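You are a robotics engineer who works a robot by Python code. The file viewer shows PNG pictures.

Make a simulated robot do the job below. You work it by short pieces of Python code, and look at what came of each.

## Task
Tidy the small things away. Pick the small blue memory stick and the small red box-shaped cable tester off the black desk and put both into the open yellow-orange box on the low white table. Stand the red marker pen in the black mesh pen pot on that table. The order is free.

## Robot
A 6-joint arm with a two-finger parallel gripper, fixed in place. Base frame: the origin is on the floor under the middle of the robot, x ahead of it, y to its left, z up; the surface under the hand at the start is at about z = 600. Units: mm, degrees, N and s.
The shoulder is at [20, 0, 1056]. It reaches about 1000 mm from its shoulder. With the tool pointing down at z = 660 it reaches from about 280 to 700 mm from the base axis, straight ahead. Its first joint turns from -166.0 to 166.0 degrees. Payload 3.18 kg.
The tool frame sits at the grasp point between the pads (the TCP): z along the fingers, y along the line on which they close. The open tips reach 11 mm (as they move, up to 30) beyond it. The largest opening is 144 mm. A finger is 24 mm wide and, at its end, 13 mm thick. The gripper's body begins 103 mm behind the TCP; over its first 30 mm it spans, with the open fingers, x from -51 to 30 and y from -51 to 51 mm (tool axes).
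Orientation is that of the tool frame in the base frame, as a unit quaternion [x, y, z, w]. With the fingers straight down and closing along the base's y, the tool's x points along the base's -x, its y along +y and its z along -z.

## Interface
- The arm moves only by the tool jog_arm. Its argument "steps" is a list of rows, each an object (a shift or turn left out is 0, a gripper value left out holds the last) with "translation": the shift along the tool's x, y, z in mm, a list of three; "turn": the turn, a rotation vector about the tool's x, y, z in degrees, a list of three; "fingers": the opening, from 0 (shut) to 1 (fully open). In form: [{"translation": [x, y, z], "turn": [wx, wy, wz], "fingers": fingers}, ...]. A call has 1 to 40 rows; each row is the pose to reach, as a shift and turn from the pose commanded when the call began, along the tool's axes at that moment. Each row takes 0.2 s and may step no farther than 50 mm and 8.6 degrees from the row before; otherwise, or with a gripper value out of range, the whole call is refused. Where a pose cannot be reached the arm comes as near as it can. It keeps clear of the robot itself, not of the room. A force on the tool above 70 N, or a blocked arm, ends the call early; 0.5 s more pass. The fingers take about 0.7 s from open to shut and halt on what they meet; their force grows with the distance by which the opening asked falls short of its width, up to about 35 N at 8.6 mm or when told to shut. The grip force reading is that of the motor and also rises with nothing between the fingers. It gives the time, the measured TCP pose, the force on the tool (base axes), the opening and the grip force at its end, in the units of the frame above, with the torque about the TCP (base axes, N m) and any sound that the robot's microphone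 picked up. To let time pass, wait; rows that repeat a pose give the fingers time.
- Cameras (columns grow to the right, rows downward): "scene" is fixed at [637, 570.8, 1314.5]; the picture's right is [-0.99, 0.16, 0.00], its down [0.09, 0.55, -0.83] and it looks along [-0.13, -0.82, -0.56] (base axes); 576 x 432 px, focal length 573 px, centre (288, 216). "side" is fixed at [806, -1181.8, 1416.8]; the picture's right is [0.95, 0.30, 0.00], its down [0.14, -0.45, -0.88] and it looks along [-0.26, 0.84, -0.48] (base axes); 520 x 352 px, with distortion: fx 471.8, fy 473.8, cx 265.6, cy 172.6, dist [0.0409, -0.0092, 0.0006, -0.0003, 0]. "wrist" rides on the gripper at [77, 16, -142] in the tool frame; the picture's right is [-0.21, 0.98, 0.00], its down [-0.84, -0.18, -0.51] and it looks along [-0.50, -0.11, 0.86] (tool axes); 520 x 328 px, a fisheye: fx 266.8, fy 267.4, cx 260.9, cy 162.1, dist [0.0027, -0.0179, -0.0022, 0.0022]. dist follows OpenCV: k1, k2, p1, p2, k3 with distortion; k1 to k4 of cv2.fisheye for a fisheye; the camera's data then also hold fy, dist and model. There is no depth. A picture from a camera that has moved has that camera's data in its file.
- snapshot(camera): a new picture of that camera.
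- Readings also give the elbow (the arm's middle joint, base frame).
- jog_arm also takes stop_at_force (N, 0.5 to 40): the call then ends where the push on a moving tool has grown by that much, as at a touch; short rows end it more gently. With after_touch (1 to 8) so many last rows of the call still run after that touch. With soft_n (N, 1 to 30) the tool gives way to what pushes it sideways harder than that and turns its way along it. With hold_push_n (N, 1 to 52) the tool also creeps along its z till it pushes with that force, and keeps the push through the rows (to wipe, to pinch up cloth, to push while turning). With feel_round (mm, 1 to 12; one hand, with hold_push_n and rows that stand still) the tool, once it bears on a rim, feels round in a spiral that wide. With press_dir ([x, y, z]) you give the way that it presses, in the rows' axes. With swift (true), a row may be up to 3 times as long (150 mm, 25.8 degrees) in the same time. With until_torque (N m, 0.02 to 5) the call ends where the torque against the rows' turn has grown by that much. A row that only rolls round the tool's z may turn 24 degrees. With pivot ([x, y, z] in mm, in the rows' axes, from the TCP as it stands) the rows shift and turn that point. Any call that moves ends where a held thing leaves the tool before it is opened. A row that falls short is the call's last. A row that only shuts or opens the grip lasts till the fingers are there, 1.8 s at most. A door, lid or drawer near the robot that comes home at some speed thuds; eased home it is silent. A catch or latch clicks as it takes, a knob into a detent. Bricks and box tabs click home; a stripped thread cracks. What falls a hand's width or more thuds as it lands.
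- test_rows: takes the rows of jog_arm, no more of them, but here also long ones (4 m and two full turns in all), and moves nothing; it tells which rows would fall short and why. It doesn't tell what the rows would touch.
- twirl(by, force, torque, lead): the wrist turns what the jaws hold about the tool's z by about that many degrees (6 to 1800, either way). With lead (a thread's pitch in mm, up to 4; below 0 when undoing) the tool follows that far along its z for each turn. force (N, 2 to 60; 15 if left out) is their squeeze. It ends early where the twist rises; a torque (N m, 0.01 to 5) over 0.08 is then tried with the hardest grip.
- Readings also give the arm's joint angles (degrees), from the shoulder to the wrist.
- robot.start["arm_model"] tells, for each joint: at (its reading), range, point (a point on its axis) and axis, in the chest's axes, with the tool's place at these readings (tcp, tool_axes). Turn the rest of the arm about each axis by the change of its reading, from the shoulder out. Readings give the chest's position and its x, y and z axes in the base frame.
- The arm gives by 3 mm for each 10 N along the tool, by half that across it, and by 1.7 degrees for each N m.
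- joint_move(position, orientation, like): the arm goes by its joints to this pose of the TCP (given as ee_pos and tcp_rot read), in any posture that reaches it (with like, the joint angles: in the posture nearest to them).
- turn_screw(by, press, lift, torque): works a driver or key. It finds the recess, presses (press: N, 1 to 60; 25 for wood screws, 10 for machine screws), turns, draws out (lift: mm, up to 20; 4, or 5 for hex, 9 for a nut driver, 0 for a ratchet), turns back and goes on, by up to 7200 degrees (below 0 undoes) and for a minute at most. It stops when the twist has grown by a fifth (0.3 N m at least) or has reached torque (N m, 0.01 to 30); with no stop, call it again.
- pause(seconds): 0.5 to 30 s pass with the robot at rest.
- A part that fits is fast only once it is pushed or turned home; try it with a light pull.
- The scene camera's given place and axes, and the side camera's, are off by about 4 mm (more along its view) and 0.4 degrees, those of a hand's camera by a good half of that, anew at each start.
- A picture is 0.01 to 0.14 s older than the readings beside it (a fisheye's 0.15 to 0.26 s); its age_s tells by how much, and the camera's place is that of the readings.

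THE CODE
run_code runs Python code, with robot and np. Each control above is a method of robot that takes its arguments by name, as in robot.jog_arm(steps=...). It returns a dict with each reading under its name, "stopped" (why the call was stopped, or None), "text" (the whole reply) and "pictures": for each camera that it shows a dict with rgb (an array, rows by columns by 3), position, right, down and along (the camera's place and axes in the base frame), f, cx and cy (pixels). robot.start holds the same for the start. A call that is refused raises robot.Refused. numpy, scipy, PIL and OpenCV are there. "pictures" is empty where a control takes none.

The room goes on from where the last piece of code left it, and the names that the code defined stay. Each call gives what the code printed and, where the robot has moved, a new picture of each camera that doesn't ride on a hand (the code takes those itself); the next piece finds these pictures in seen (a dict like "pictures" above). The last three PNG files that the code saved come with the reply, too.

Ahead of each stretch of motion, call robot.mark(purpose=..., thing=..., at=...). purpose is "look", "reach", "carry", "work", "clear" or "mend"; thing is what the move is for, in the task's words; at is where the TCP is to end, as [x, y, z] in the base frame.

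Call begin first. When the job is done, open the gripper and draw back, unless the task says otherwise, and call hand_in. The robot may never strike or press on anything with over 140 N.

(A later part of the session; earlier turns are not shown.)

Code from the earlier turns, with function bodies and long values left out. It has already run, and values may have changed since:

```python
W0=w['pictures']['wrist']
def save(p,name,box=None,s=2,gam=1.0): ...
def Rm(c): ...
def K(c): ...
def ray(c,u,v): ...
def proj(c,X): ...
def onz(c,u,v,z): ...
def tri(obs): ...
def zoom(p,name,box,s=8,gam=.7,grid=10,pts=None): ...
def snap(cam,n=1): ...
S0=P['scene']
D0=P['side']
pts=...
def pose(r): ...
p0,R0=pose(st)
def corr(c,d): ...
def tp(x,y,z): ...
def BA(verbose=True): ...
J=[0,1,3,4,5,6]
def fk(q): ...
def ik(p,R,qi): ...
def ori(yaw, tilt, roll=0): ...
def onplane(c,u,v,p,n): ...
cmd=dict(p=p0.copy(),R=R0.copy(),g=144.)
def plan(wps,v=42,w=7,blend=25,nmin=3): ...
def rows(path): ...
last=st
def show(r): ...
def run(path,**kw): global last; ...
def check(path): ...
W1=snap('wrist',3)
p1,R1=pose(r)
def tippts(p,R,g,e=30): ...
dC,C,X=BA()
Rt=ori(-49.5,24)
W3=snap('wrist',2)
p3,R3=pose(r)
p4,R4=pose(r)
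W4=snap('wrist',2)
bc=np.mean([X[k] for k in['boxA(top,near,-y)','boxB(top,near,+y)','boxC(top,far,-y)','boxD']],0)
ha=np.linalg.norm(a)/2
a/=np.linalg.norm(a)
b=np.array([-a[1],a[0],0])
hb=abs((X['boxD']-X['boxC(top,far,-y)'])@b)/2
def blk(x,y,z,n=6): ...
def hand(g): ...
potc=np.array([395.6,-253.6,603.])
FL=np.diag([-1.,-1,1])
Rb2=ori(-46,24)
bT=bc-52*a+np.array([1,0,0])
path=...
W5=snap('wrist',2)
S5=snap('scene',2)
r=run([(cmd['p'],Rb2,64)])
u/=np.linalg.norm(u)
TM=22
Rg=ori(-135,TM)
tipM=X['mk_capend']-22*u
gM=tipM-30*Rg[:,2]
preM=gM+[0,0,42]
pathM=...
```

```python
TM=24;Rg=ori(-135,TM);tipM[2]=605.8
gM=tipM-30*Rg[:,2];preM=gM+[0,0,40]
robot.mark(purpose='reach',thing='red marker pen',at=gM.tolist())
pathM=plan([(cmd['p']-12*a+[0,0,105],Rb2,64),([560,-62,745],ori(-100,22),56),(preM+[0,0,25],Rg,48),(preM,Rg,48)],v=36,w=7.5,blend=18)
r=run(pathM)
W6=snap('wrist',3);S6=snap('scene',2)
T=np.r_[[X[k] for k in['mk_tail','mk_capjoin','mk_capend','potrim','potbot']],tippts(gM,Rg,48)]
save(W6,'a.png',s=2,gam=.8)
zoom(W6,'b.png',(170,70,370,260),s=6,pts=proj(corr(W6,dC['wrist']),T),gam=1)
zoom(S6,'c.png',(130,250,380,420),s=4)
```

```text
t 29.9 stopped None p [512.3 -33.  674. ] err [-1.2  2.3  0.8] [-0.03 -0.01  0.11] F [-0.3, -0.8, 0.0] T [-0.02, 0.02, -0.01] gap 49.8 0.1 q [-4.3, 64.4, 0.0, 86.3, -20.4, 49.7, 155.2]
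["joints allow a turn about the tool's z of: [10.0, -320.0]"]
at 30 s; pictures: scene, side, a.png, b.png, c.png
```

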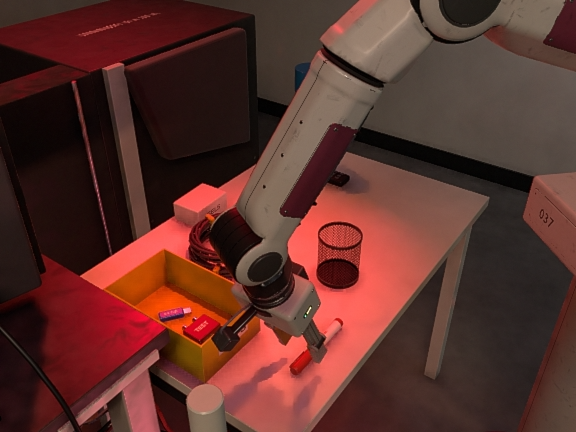

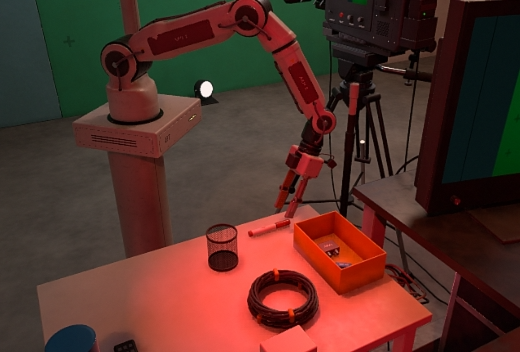

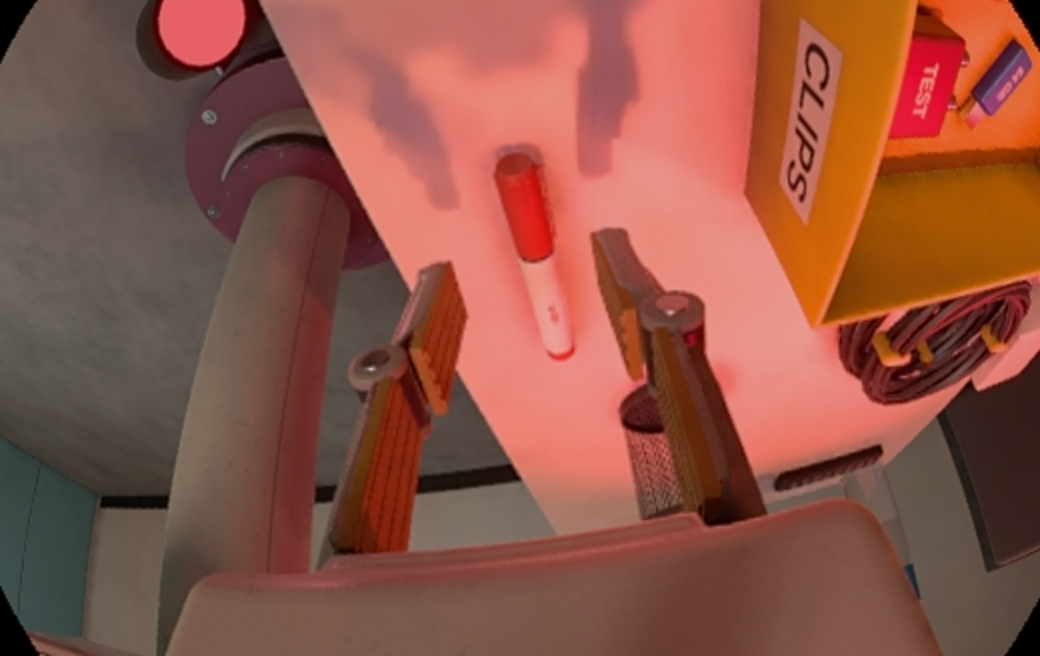

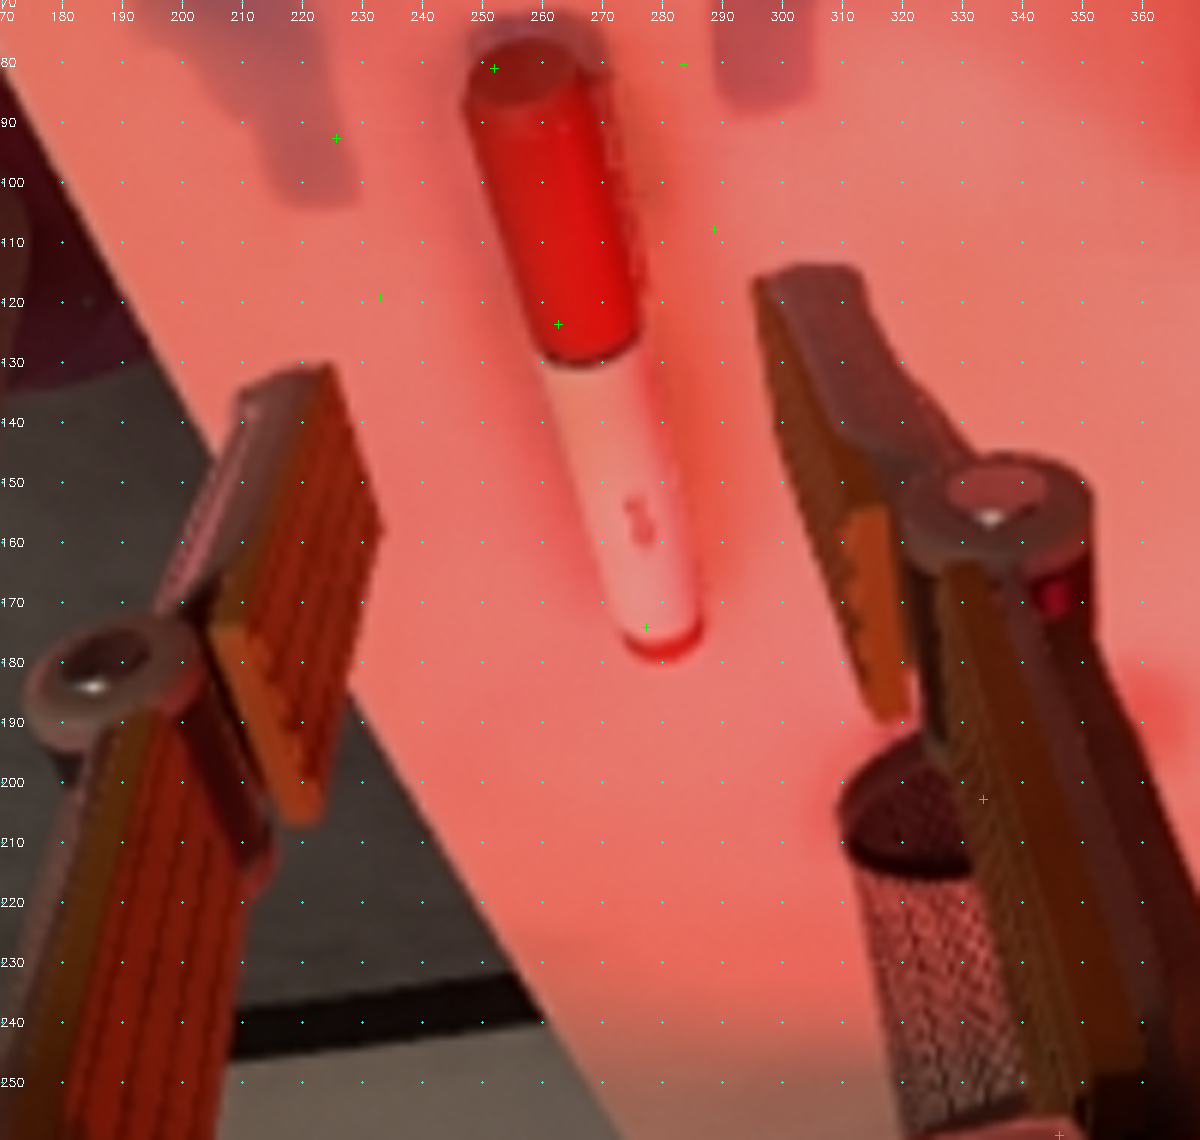

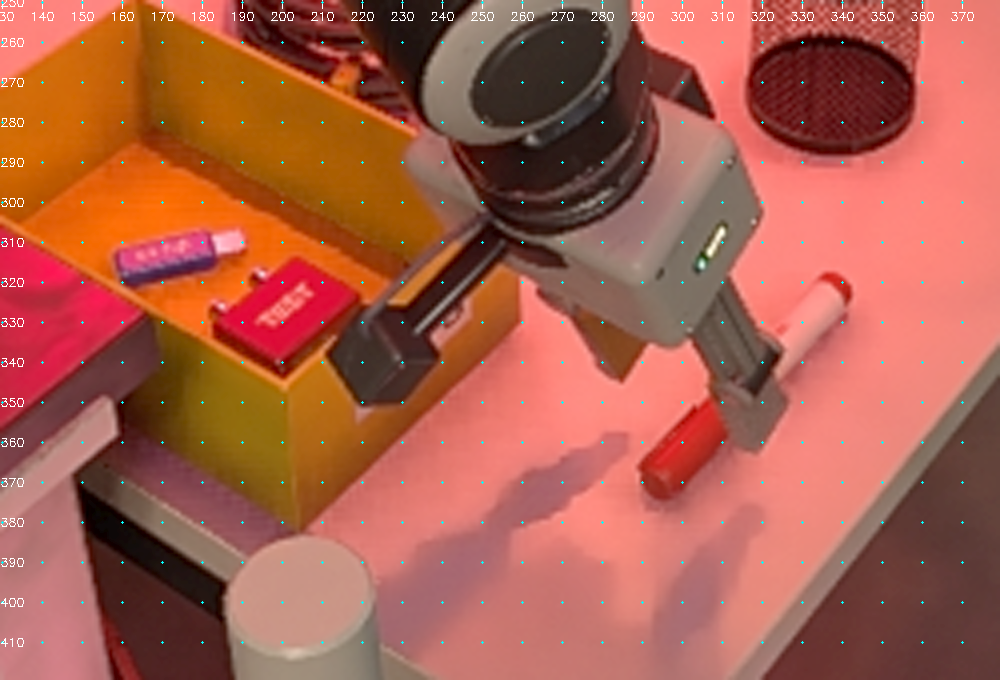

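```python
p6,R6=pose(r)
for W,p,R in [(W0,p0,R0),(W1,p1,R1),(W3,p3,R3),(W4,p4,R4),(W6,p6,R6)]: print((R.T@(W['position']-p)).round(1),(R.T@W['along']).round(4))
def wcam(W,p,R):
    c=dict(W);c['position']=p+R@R0.T@(W0['position']-p0)
    for k in('right','down','along'):c[k]=R@R0.T@W0[k]
    return corr(c,dC['wrist'])
for c in (corr(W6,dC['wrist']),wcam(W6,cmd['p'],cmd['R'])):
    for k,uv in [('mk_capend',(256.8,81.8)),('mk_capjoin',(267,124)),('mk_tail',(280,173.5))]:
        print(k,(onz(c,*uv,609)-X[k]).round(1),tri([(c,*uv),(C['S'],*pts[k]['S']),(C['D'],*pts[k]['D'])]))
    print('boxA',proj(c,X['boxA(top,near,-y)']),proj(c,X['boxA_bot']))
D6=snap('side',2)
zoom(S6,'c.png',(260,310,350,390),s=10,pts=proj(C['S'],tippts(cmd['p'],cmd['R'],50.5)))
zoom(D6,'b.png',(245,180,315,240),s=12,pts=proj(C['D'],tippts(cmd['p'],cmd['R'],50.5)))
zoom(W6,'a.png',(200,70,430,200),s=5,pts=proj(c,np.r_[tippts(cmd['p'],cmd['R'],50.5),[X['boxA(top,near,-y)'],X['boxA_bot']]]))
```

```text
[  77.    15.3 -142.4] [-0.4959 -0.1046  0.862 ]
[  77.4   14.4 -142.5] [-0.4953 -0.1041  0.8623]
[  75.3   17.2 -143. ] [-0.4934 -0.1038  0.8636]
[  74.2   14.1 -142.6] [-0.4969 -0.1046  0.8615]
[  75.2   18.  -141.1] [-0.4941 -0.1048  0.8631]
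mk_capend [ 1.6 -3.4  0.7] (array([520.7, -30.4, 608.1]), [[-2.6, -0.2], [-0.5, -1.0], [0.1, 0.3]])
mk_capjoin [ 1.  -4.1 -0.6] (array([487.4, -63.1, 609.1]), [[-2.1, -0.3], [-1.2, -0.7], [-0.3, 0.1]])
mk_tail [ 3.  -1.7  0.5] (array([ 427.8, -123. ,  608.5]), [[-1.6, 0.4], [-1.0, -0.4], [-0.1, 0.2]])
boxA [[405.19353823 163.87313934]] [[370.54686609  94.71070758]]
mk_capend [ 2.2 -2.4  0.7] (array([520.8, -30. , 607.8]), [[-2.3, 0.4], [-0.5, -0.7], [0.1, 0.3]])
mk_capjoin [ 1.5 -3.1 -0.6] (array([487.4, -62.8, 608.9]), [[-1.9, 0.1], [-1.1, -0.5], [-0.3, 0.1]])
mk_tail [ 3.2 -0.9  0.5] (array([ 427.8, -122.7,  608.3]), [[-1.4, 0.5], [-0.9, -0.2], [-0.1, 0.2]])
boxA [[405.18289301 164.66051426]] [[370.80061263  95.4366038 ]]
at 30 s; pictures: c.png, b.png, a.png
```

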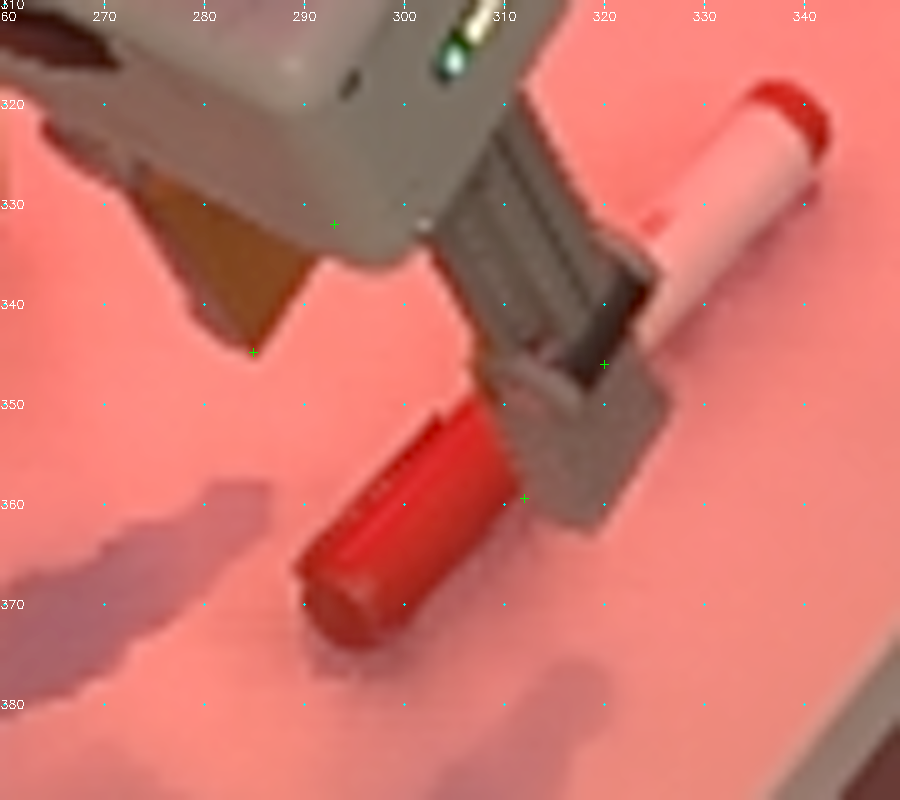

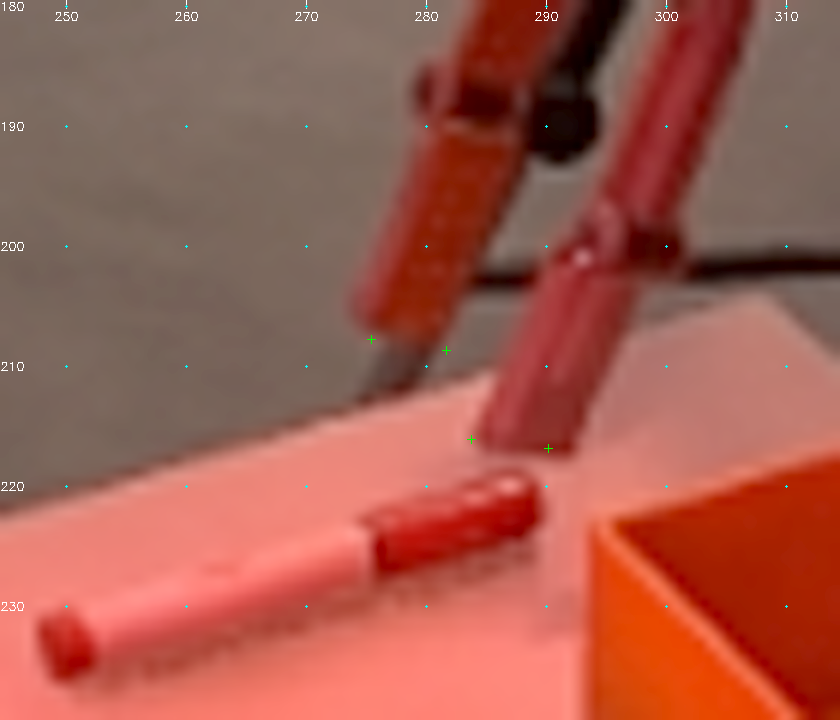

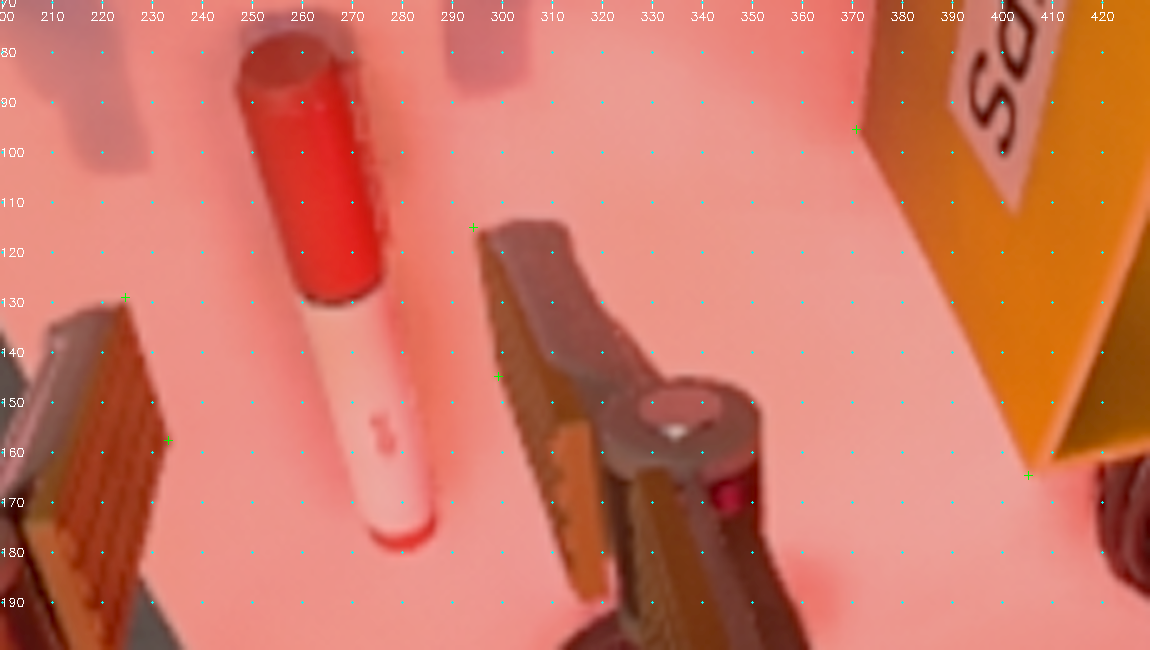

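```python
gM2=gM+3*Rg[:,1]
r=run(plan([(gM2,Rg,38)],v=18),stop_at_force=4);cmd['R']=Rg
W7=snap('wrist',2);S7=snap('scene',2)
zoom(W7,'b.png',(170,70,370,260),s=5,gam=1)
zoom(S7,'c.png',(250,300,360,400),s=8)
```

```text
t 32.1 stopped None p [514.4 -36.6 632.5] err [-1.3  0.8 -0.7] [ 0.12  0.15 -0.09] F [0.5, -1.3, 0.0] T [-0.03, 0.02, 0.01] gap 37.5 0.1 q [-4.0, 69.8, 0.0, 82.7, -21.0, 48.1, 155.7]
["joints allow a turn about the tool's z of: [10.0, -320.0]"]
at 32 s; pictures: scene, side, b.png, c.png
```

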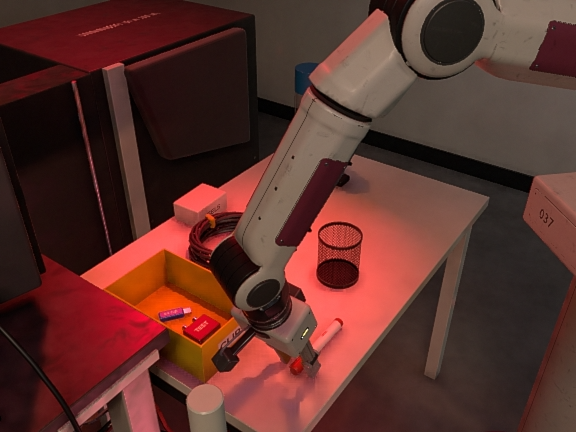

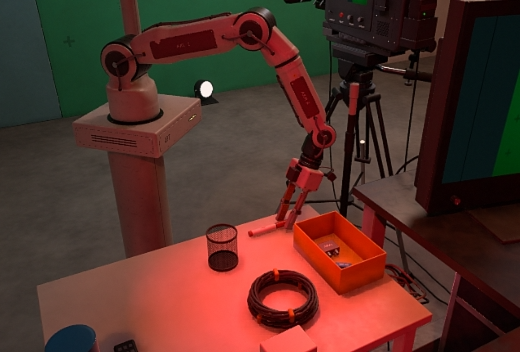

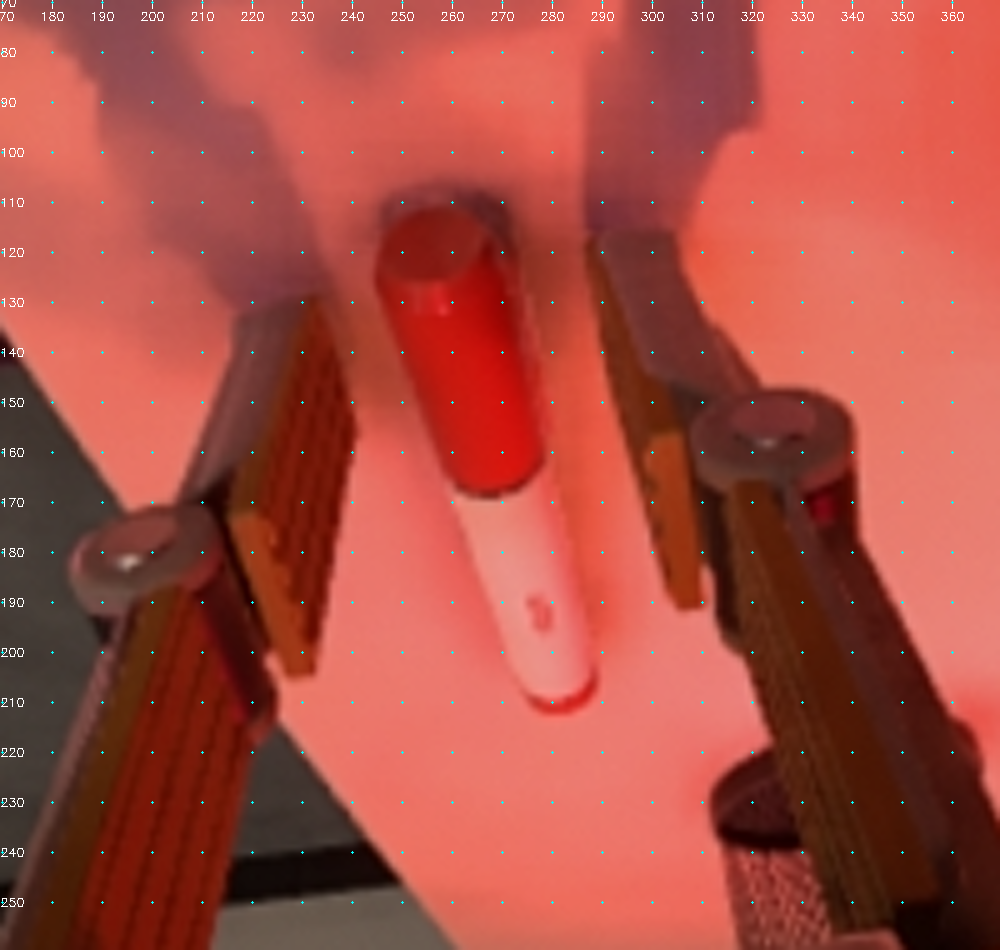

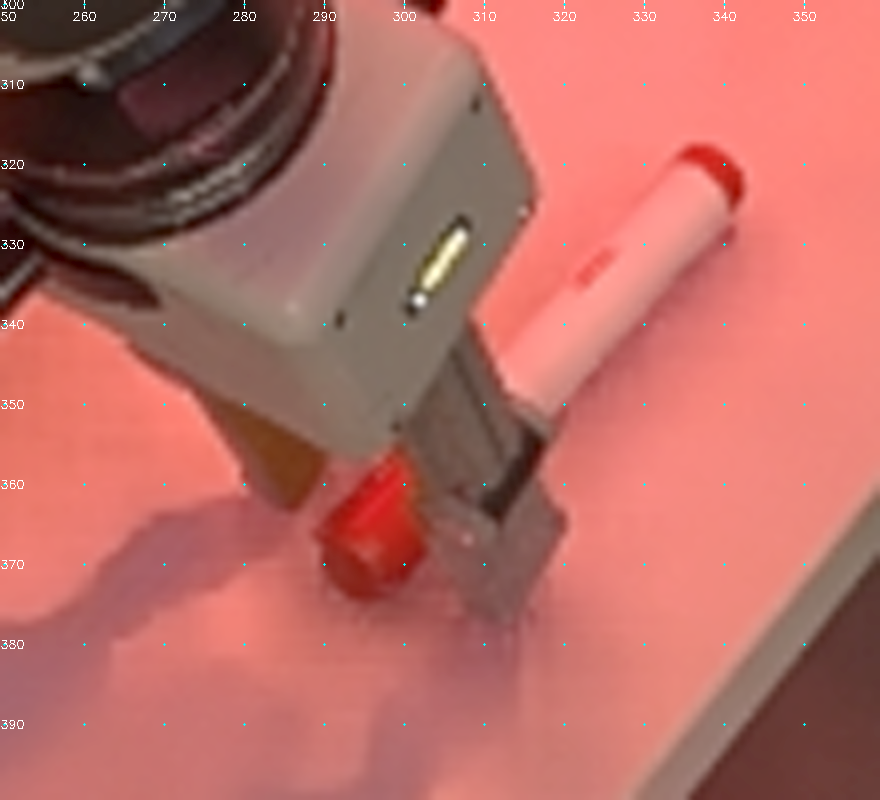

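```python
pp=cmd['p']+[0,0,-.6]
r=run([(cmd['p'],Rg,25),(pp,Rg,0),(pp,Rg,0)])
W8=snap('wrist',3);S8=snap('scene',2)
zoom(W8,'b.png',(200,90,340,230),s=7,gam=1)
zoom(S8,'c.png',(250,300,360,400),s=7)
```

```text
t 33.2 stopped None p [514.4 -36.4 632.4] err [-1.3  1.  -0.2] [0.03 0.14 0.08] F [0.0, 0.7, 0.1] T [-0.01, -0.03, -0.01] gap 20.4 34.5 q [-4.0, 69.8, 0.0, 82.7, -21.0, 48.1, 155.8]
["joints allow a turn about the tool's z of: [10.0, -320.0]"]
at 33 s; pictures: scene, side, b.png, c.png
```

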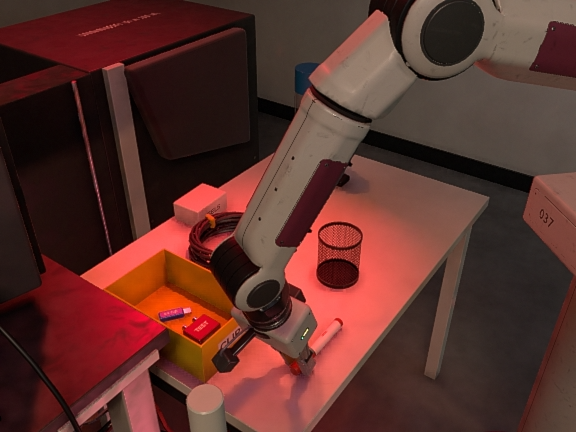

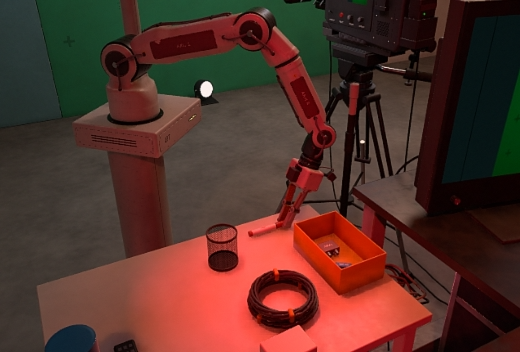

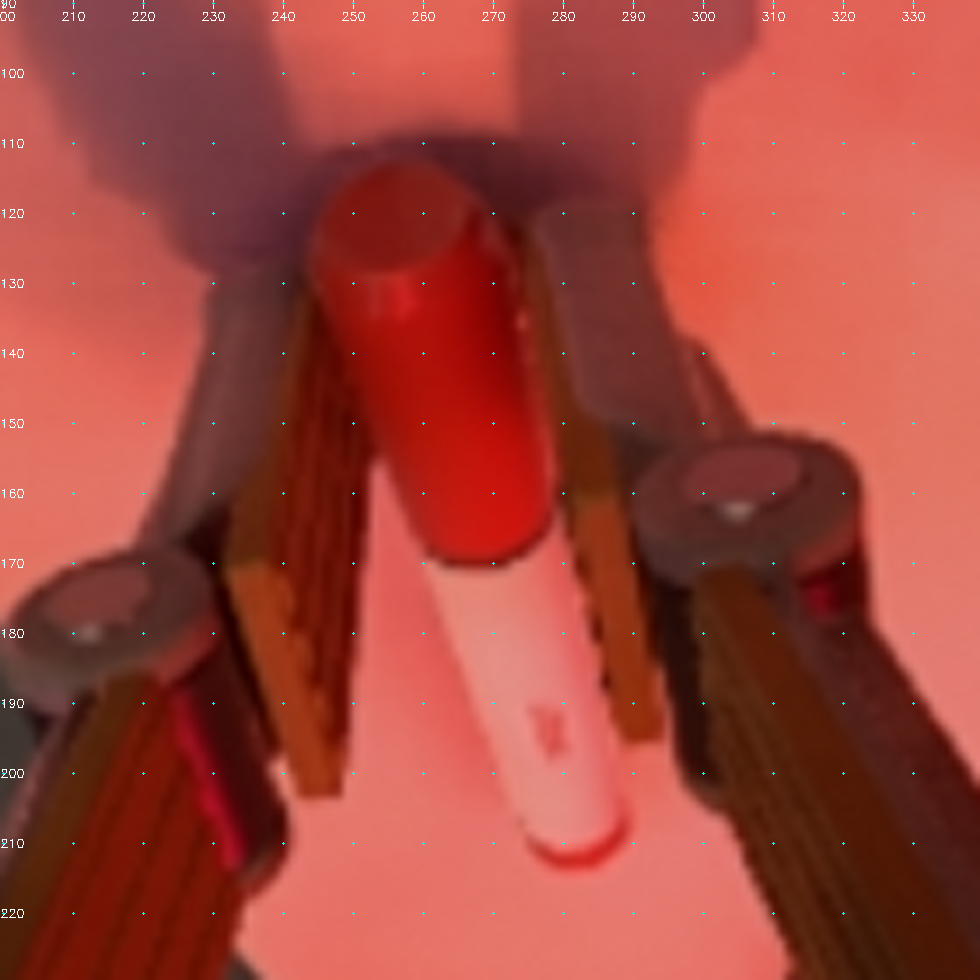

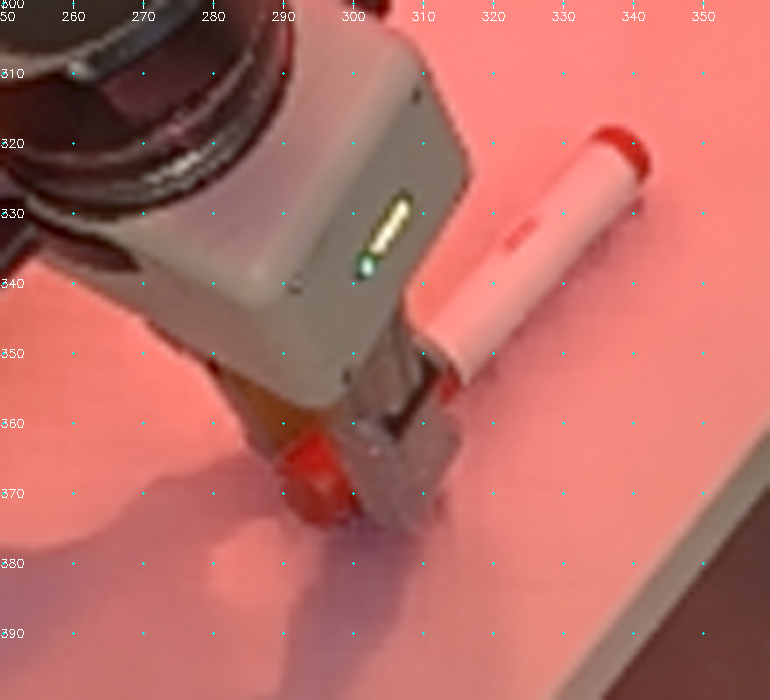

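```python
c=wcam(W8,cmd['p'],cmd['R'])
capw=onz(c,256,120.5,609);tailw=onz(c,282,207,609);print(capw,tailw,np.linalg.norm(capw-tailw))
um=(capw-tailw)/np.linalg.norm(capw-tailw);tailw=capw-134*um
capT=Rg.T@(capw-cmd['p']);tailT=Rg.T@(tailw-cmd['p']);print(capT,tailT)
YAW=30
Re=ori(YAW,51)@FL
f=np.array([np.cos(np.radians(YAW)),np.sin(np.radians(YAW)),0])
pE=np.r_[potc[:2],606]+3*f-Re@tailT
pA=pE+[0,0,112]
pathP=plan([(cmd['p']+[-5,-5,45],Rg,0),([452,-135,790],ori(39,12)@FL,0),(pA+[0,0,4],Re,0)],v=32,w=6,blend=20)
check(pathP+plan([(pE,Re,0)])[-1:])
q=np.array(last['joint angles'])[J]
for p,R,g in pathP:
    t=p+R@tailT;q,e=ik(p,R,q);print(p.round(),t.round(),np.linalg.norm((t-potc)[:2]).round(),q.round())
print(pE)
```

```text
[521.84211035 -30.45390543 609.        ] [ 428.25869537 -124.12486754  609.        ] 132.4088543228249
[18.0810325  -0.54672074 17.79018781] [-104.33404545   -0.48407167   72.29289203]
18 rows; qmin [ -4.  35.  83. -21.  19.   4.] qmax [ 59.  69. 127.  88.  52. 156.] maxstep [ 5. 17.  7. 18.  7. 21.]
every row is in reach
[515. -38. 641.] [ 426. -126.  618.] 131.0 [ -4.  69.  83. -21.  48. 156.]
[512. -42. 663.] [ 423. -130.  638.] 127.0 [ -3.  65.  86. -21.  48. 155.]
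[505. -51. 686.] [ 417. -137.  655.] 119.0 [ -1.  61.  92. -20.  45. 154.]
[497. -65. 705.] [ 410. -147.  662.] 107.0 [  2.  55.  99. -18.  38. 150.]
[487. -79. 722.] [ 403. -157.  669.] 97.0 [  5.  51. 105. -15.  31. 145.]
[478. -93. 740.] [ 397. -166.  675.] 87.0 [ 10.  46. 111.  -8.  25. 136.]
[ 469. -108.  757.] [ 392. -175.  682.] 79.0 [ 14.  42. 115.   3.  21. 123.]
[ 460. -122.  774.] [ 387. -183.  690.] 71.0 [ 19.  39. 119.  19.  19. 104.]
[ 452. -137.  789.] [ 385. -191.  696.] 64.0 [ 24.  37. 122.  37.  19.  82.]
[ 445. -153.  799.] [ 384. -200.  698.] 55.0 [ 29.  35. 124.  54.  21.  62.]
[ 438. -169.  808.] [ 385. -209.  699.] 46.0 [ 35.  35. 126.  66.  24.  46.]
[ 432. -185.  816.] [ 387. -218.  702.] 37.0 [ 40.  35. 127.  73.  29.  36.]
[ 425. -201.  824.] [ 389. -226.  705.] 28.0 [ 46.  36. 127.  77.  35.  29.]
[ 419. -217.  833.] [ 392. -235.  710.] 19.0 [ 51.  37. 127.  78.  41.  24.]
[ 413. -233.  841.] [ 395. -244.  716.] 10.0 [ 55.  39. 126.  79.  47.  21.]
[ 408. -244.  846.] [ 397. -250.  720.] 4.0 [ 58.  40. 125.  79.  51.  20.]
[ 407. -248.  849.] [ 398. -252.  722.] 3.0 [ 59.  40. 125.  79.  52.  19.]
[ 406.64779264 -247.78051176  732.57817314]
at 33 s; pictures: scene, side
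```

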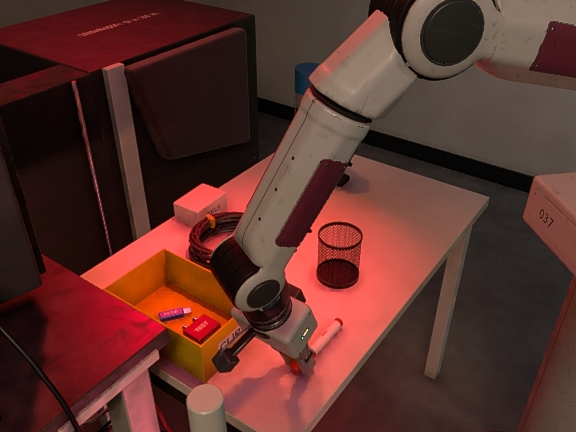

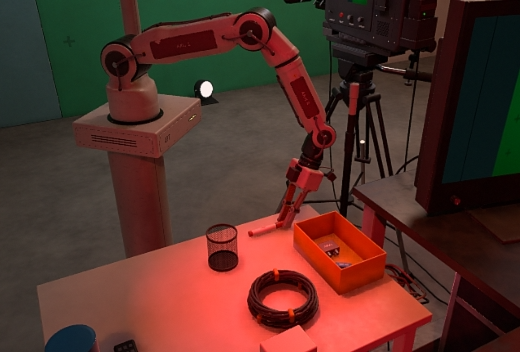

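```python
pathP=plan([(cmd['p']+[-5,-5,45],Rg,0),([452,-135,835],ori(39,12)@FL,0),(pA+[0,0,6],Re,0)],v=30,w=5.5,blend=20)
check(pathP)
Tl=np.array([p+R@tailT for p,R,g in pathP]);dd=np.linalg.norm((Tl-potc)[:,:2],axis=1);print(Tl[dd<65,2].round())
assert Tl[dd<60,2].min()>720
robot.mark(purpose='carry',thing='red marker pen',at=pE.tolist())
r=run(pathP)
W9=snap('wrist',3);S9=snap('scene',2);D9=snap('side',2)
M=np.array([cmd['p']+Re@tailT,cmd['p']+Re@capT,X['potrim'],X['potbot']])
ring=np.array([X['potrim']+39*np.array([np.cos(t),np.sin(t),0]) for t in np.arange(0,6.28,.785)])
zoom(W9,'a.png',(170,80,390,290),s=5,gam=1,pts=proj(wcam(W9,cmd['p'],Re),np.r_[M,ring]))
zoom(S9,'b.png',(280,110,420,300),s=5,pts=proj(C['S'],M))
zoom(D9,'c.png',(170,150,270,280),s=7,pts=proj(C['D'],M))
```

```text
18 rows; qmin [ -4.  30.  83. -21.  24.  19.] qmax [ 59.  69. 127.  78.  52. 156.] maxstep [ 5.  5.  7. 14.  6. 17.]
every row is in reach
[738. 734. 730. 727. 725. 724. 723. 724. 724.]
t 37.2 stopped None p [ 404.1 -248.   851.3] err [-2.5 -0.2  0.7] [-0.16 -0.05 -0.04] F [0.4, -0.6, 0.1] T [0.01, 0.03, 0.0] gap 20.4 34.8 q [59.6, 39.9, 0.0, 125.1, 78.7, 52.3, 19.0]
["joints allow a turn about the tool's z of: [150.0, -190.0]"]
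at 37 s; pictures: scene, side, a.png, b.png, c.png
```

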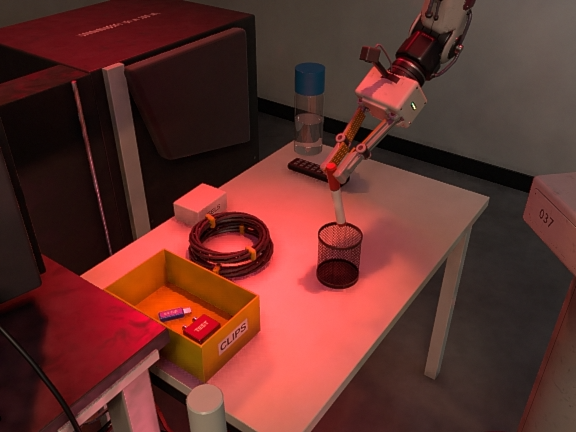

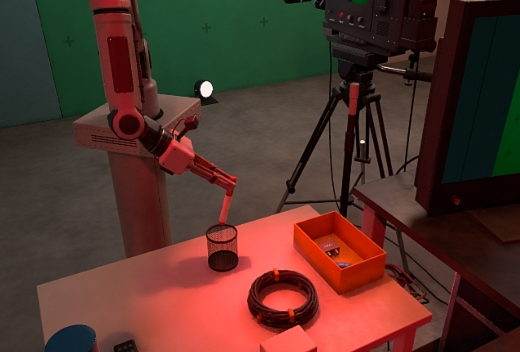

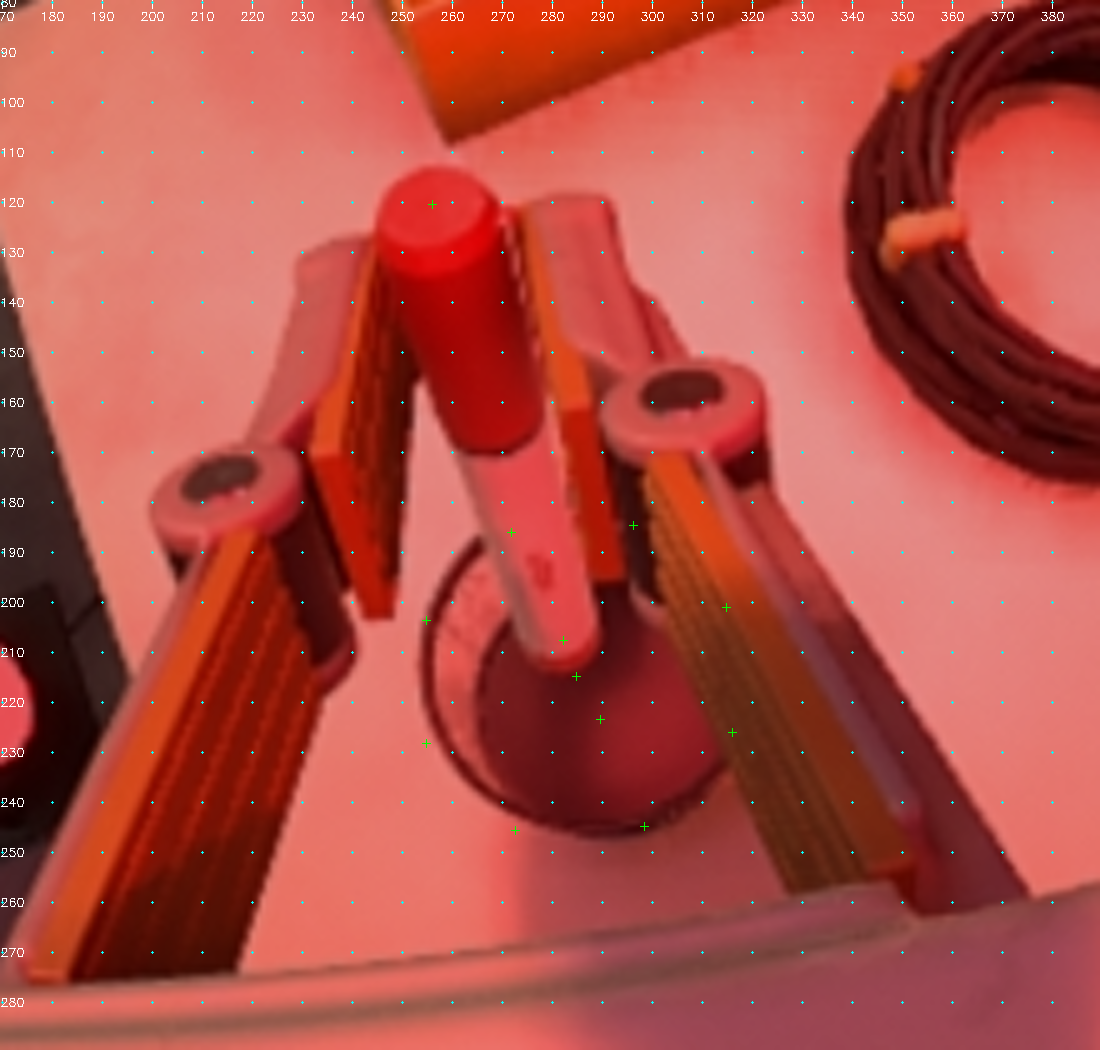

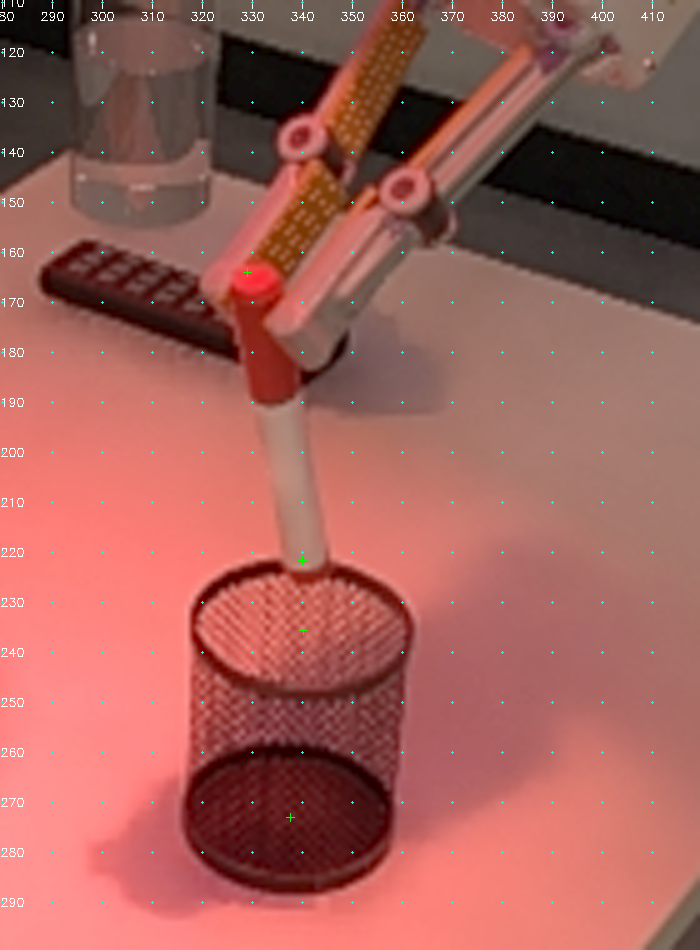

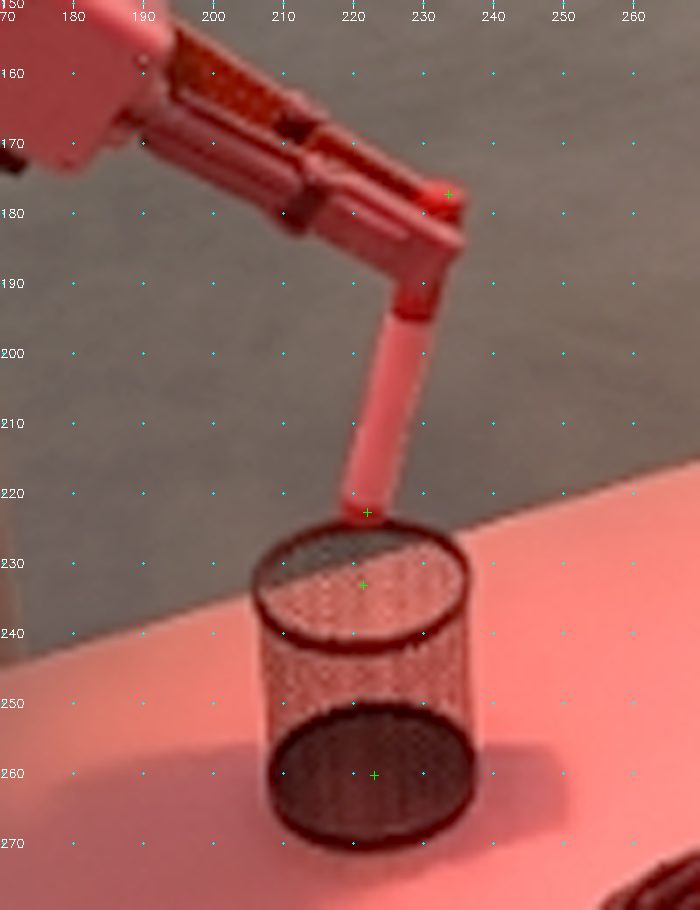

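```python
pE=np.r_[potc[:2],606]-2*f-Re@tailT
print('lowest finger point',(hand(20)@Re.T+pE)[:,2].min())
robot.mark(purpose='carry',thing='red marker pen',at=pE.tolist())
r=run(plan([(pE+[0,0,9],Re,0)],v=24))
if not r['stopped']:
    r=run([(pE+[0,0,z],Re,0) for z in (5.5,3,1,-.5,-2,-3.5)],stop_at_force=2);cmd['R']=Re
W9=snap('wrist',3);S9=snap('scene',2);D9=snap('side',2)
M=np.array([cmd['p']+Re@tailT,cmd['p']+Re@capT,X['potrim'],X['potbot']]);print(M)
zoom(W9,'a.png',(170,80,390,290),s=4,gam=1)
zoom(S9,'b.png',(290,180,400,300),s=7,pts=proj(C['S'],M))
zoom(D9,'c.png',(180,190,260,280),s=9,pts=proj(C['D'],M))
```

```text
lowest finger point 704.3728098756447
t 39.1 stopped None p [ 401.  -249.1  741.5] err [-1.3  1.2 -0.1] [-0.01 -0.01 -0.09] F [-0.1, 0.1, -0.9] T [-0.01, -0.01, 0.02] gap 20.4 34.7 q [60.3, 56.2, 0.0, 120.6, 87.3, 51.1, 4.1]
["joints allow a turn about the tool's z of: [160.0, -170.0]"]
t 40.7 stopped stopped in row 6: the force on the tool changed by as much as was asked; the commanded pose now lies on the row's line, as far along as the tool got p [ 401.1 -248.1  733.1] err [0. 0. 0.] [0. 0. 0.] F [0.3, 0.4, 1.1] T [-0.01, -0.04, -0.05] gap 20.4 34.5 q [60.4, 57.6, 0.0, 119.9, 87.7, 51.1, 3.2]
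["joints allow a turn about the tool's z of: [170.0, -170.0]", "stopped in row 6: the force on the tool changed by as much as was asked; the commanded pose now lies on the row's line, as far along as the tool got"]
[[ 392.65028357 -252.41948824  606.52182686]
 [ 422.65423407 -235.02435842  735.95587343]
 [ 395.50298077 -253.49306372  691.97048032]
 [ 395.67043236 -253.74263776  603.18530687]]
at 41 s; pictures: scene, side, a.png, b.png, c.png
```

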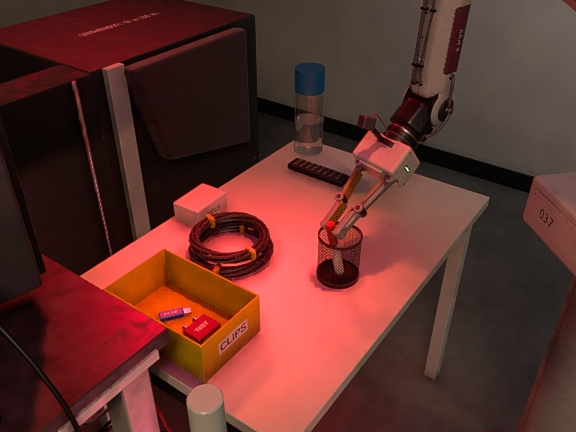

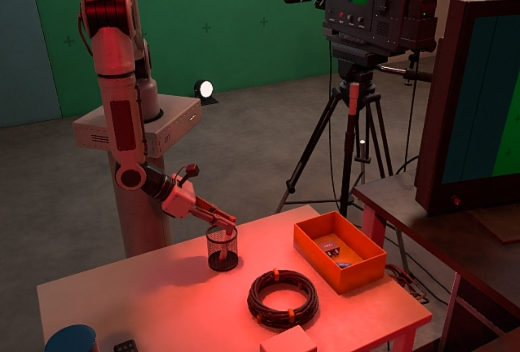

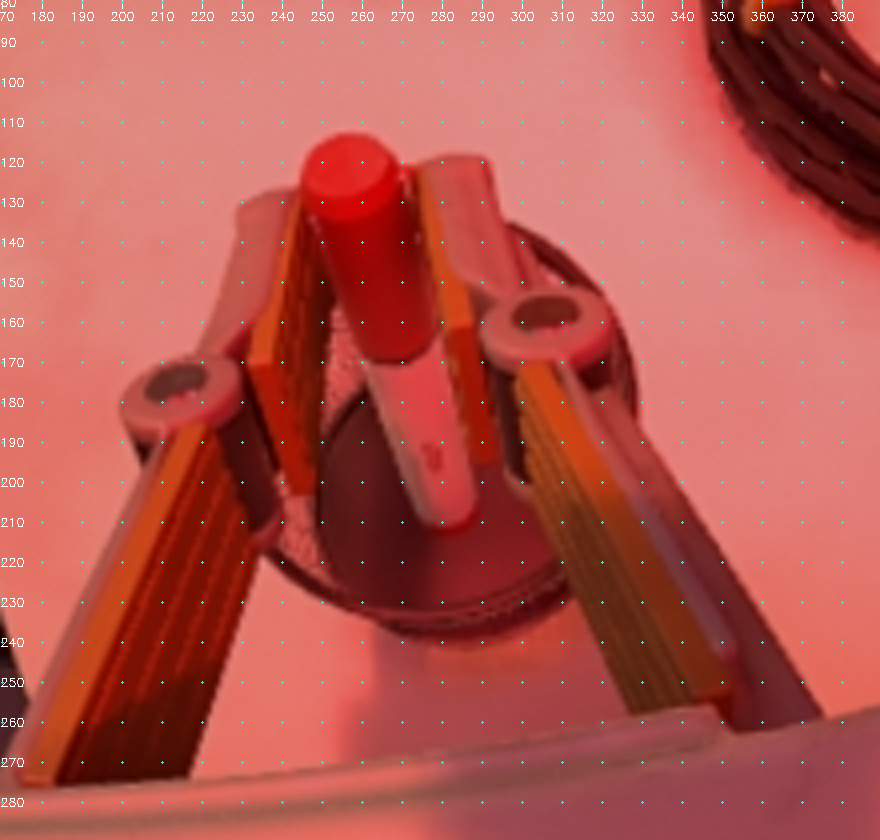

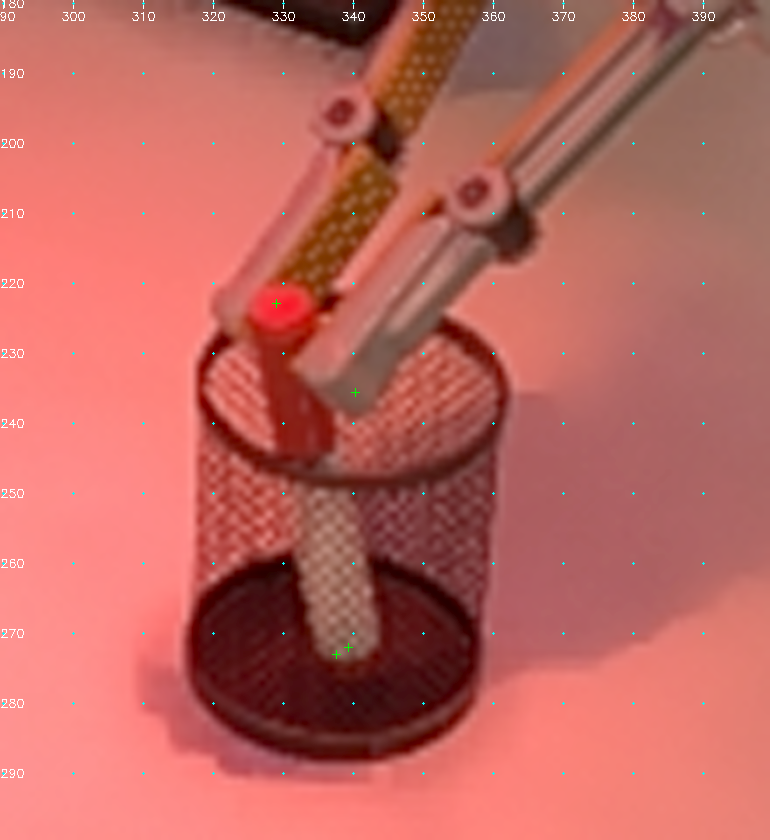

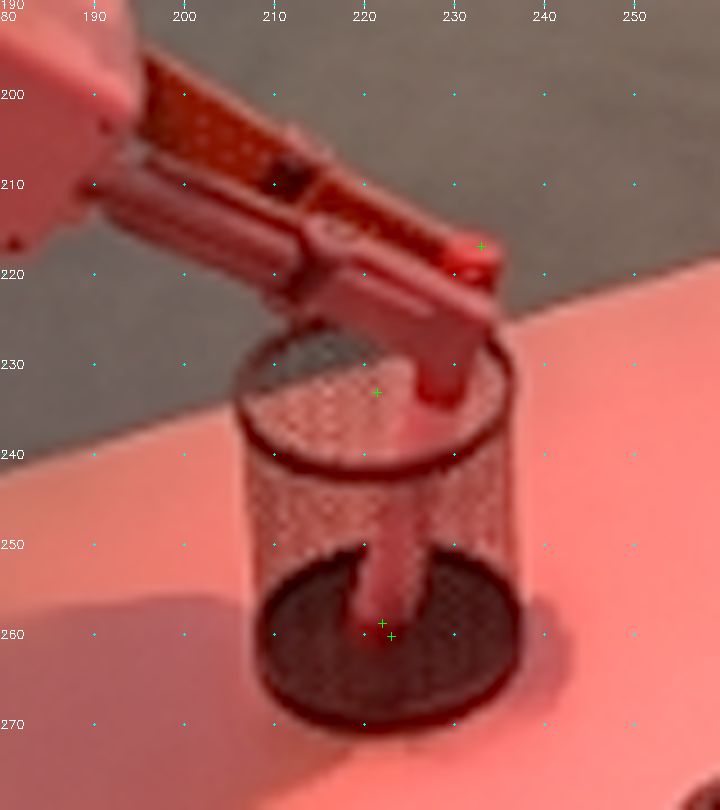

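```python
pOut=cmd['p']-45*f+[0,0,110]
robot.mark(purpose='clear',thing='red marker pen',at=pOut.tolist())
r=run([(cmd['p'],Re,55)])
path=plan([(pOut,Re,144)],v=28)
check(path)
r=run(path)
W9=snap('wrist',2);S9=snap('scene',3);D9=snap('side',3)
save(W9,'a.png',s=2,gam=.9)
zoom(S9,'b.png',(60,190,400,400),s=4,grid=0)
df=lambda A,B:np.clip(np.abs(A['rgb'].astype(int)-B['rgb'].astype(int))*3,0,255).astype(np.uint8)
save(np.vstack([df(S9,S0)[:,:520],df(D9,D0)]),'c.png',s=1.5)
```

```text
t 41.6 stopped None p [ 401.1 -248.1  733.1] err [0. 0. 0.] [-0.01 -0.01 -0.09] F [-0.2, -0.4, -0.1] T [0.01, -0.03, 0.0] gap 55.0 0.1 q [60.4, 57.6, 0.0, 119.9, 87.7, 51.1, 3.2]
['mean force: [0.36, -0.2, 0.24]', "joints allow a turn about the tool's z of: [170.0, -170.0]"]
7 rows; qmin [ 61.  41. 120.  73.  51.   4.] qmax [ 66.  56. 124.  87.  54.  18.] maxstep [1. 3. 1. 3. 1. 3.]
every row is in reach
t 43.5 stopped None p [ 362.3 -272.   842.1] err [ 0.2 -1.4 -1. ] [-0.16 -0.05 -0.28] F [-0.3, 0.6, -0.5] T [0.0, -0.04, -0.01] gap 143.8 0.1 q [66.6, 41.3, 0.0, 124.3, 72.8, 54.0, 17.6]
["joints allow a turn about the tool's z of: [150.0, -190.0]"]
at 44 s; pictures: scene, side, a.png, b.png, c.png
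```

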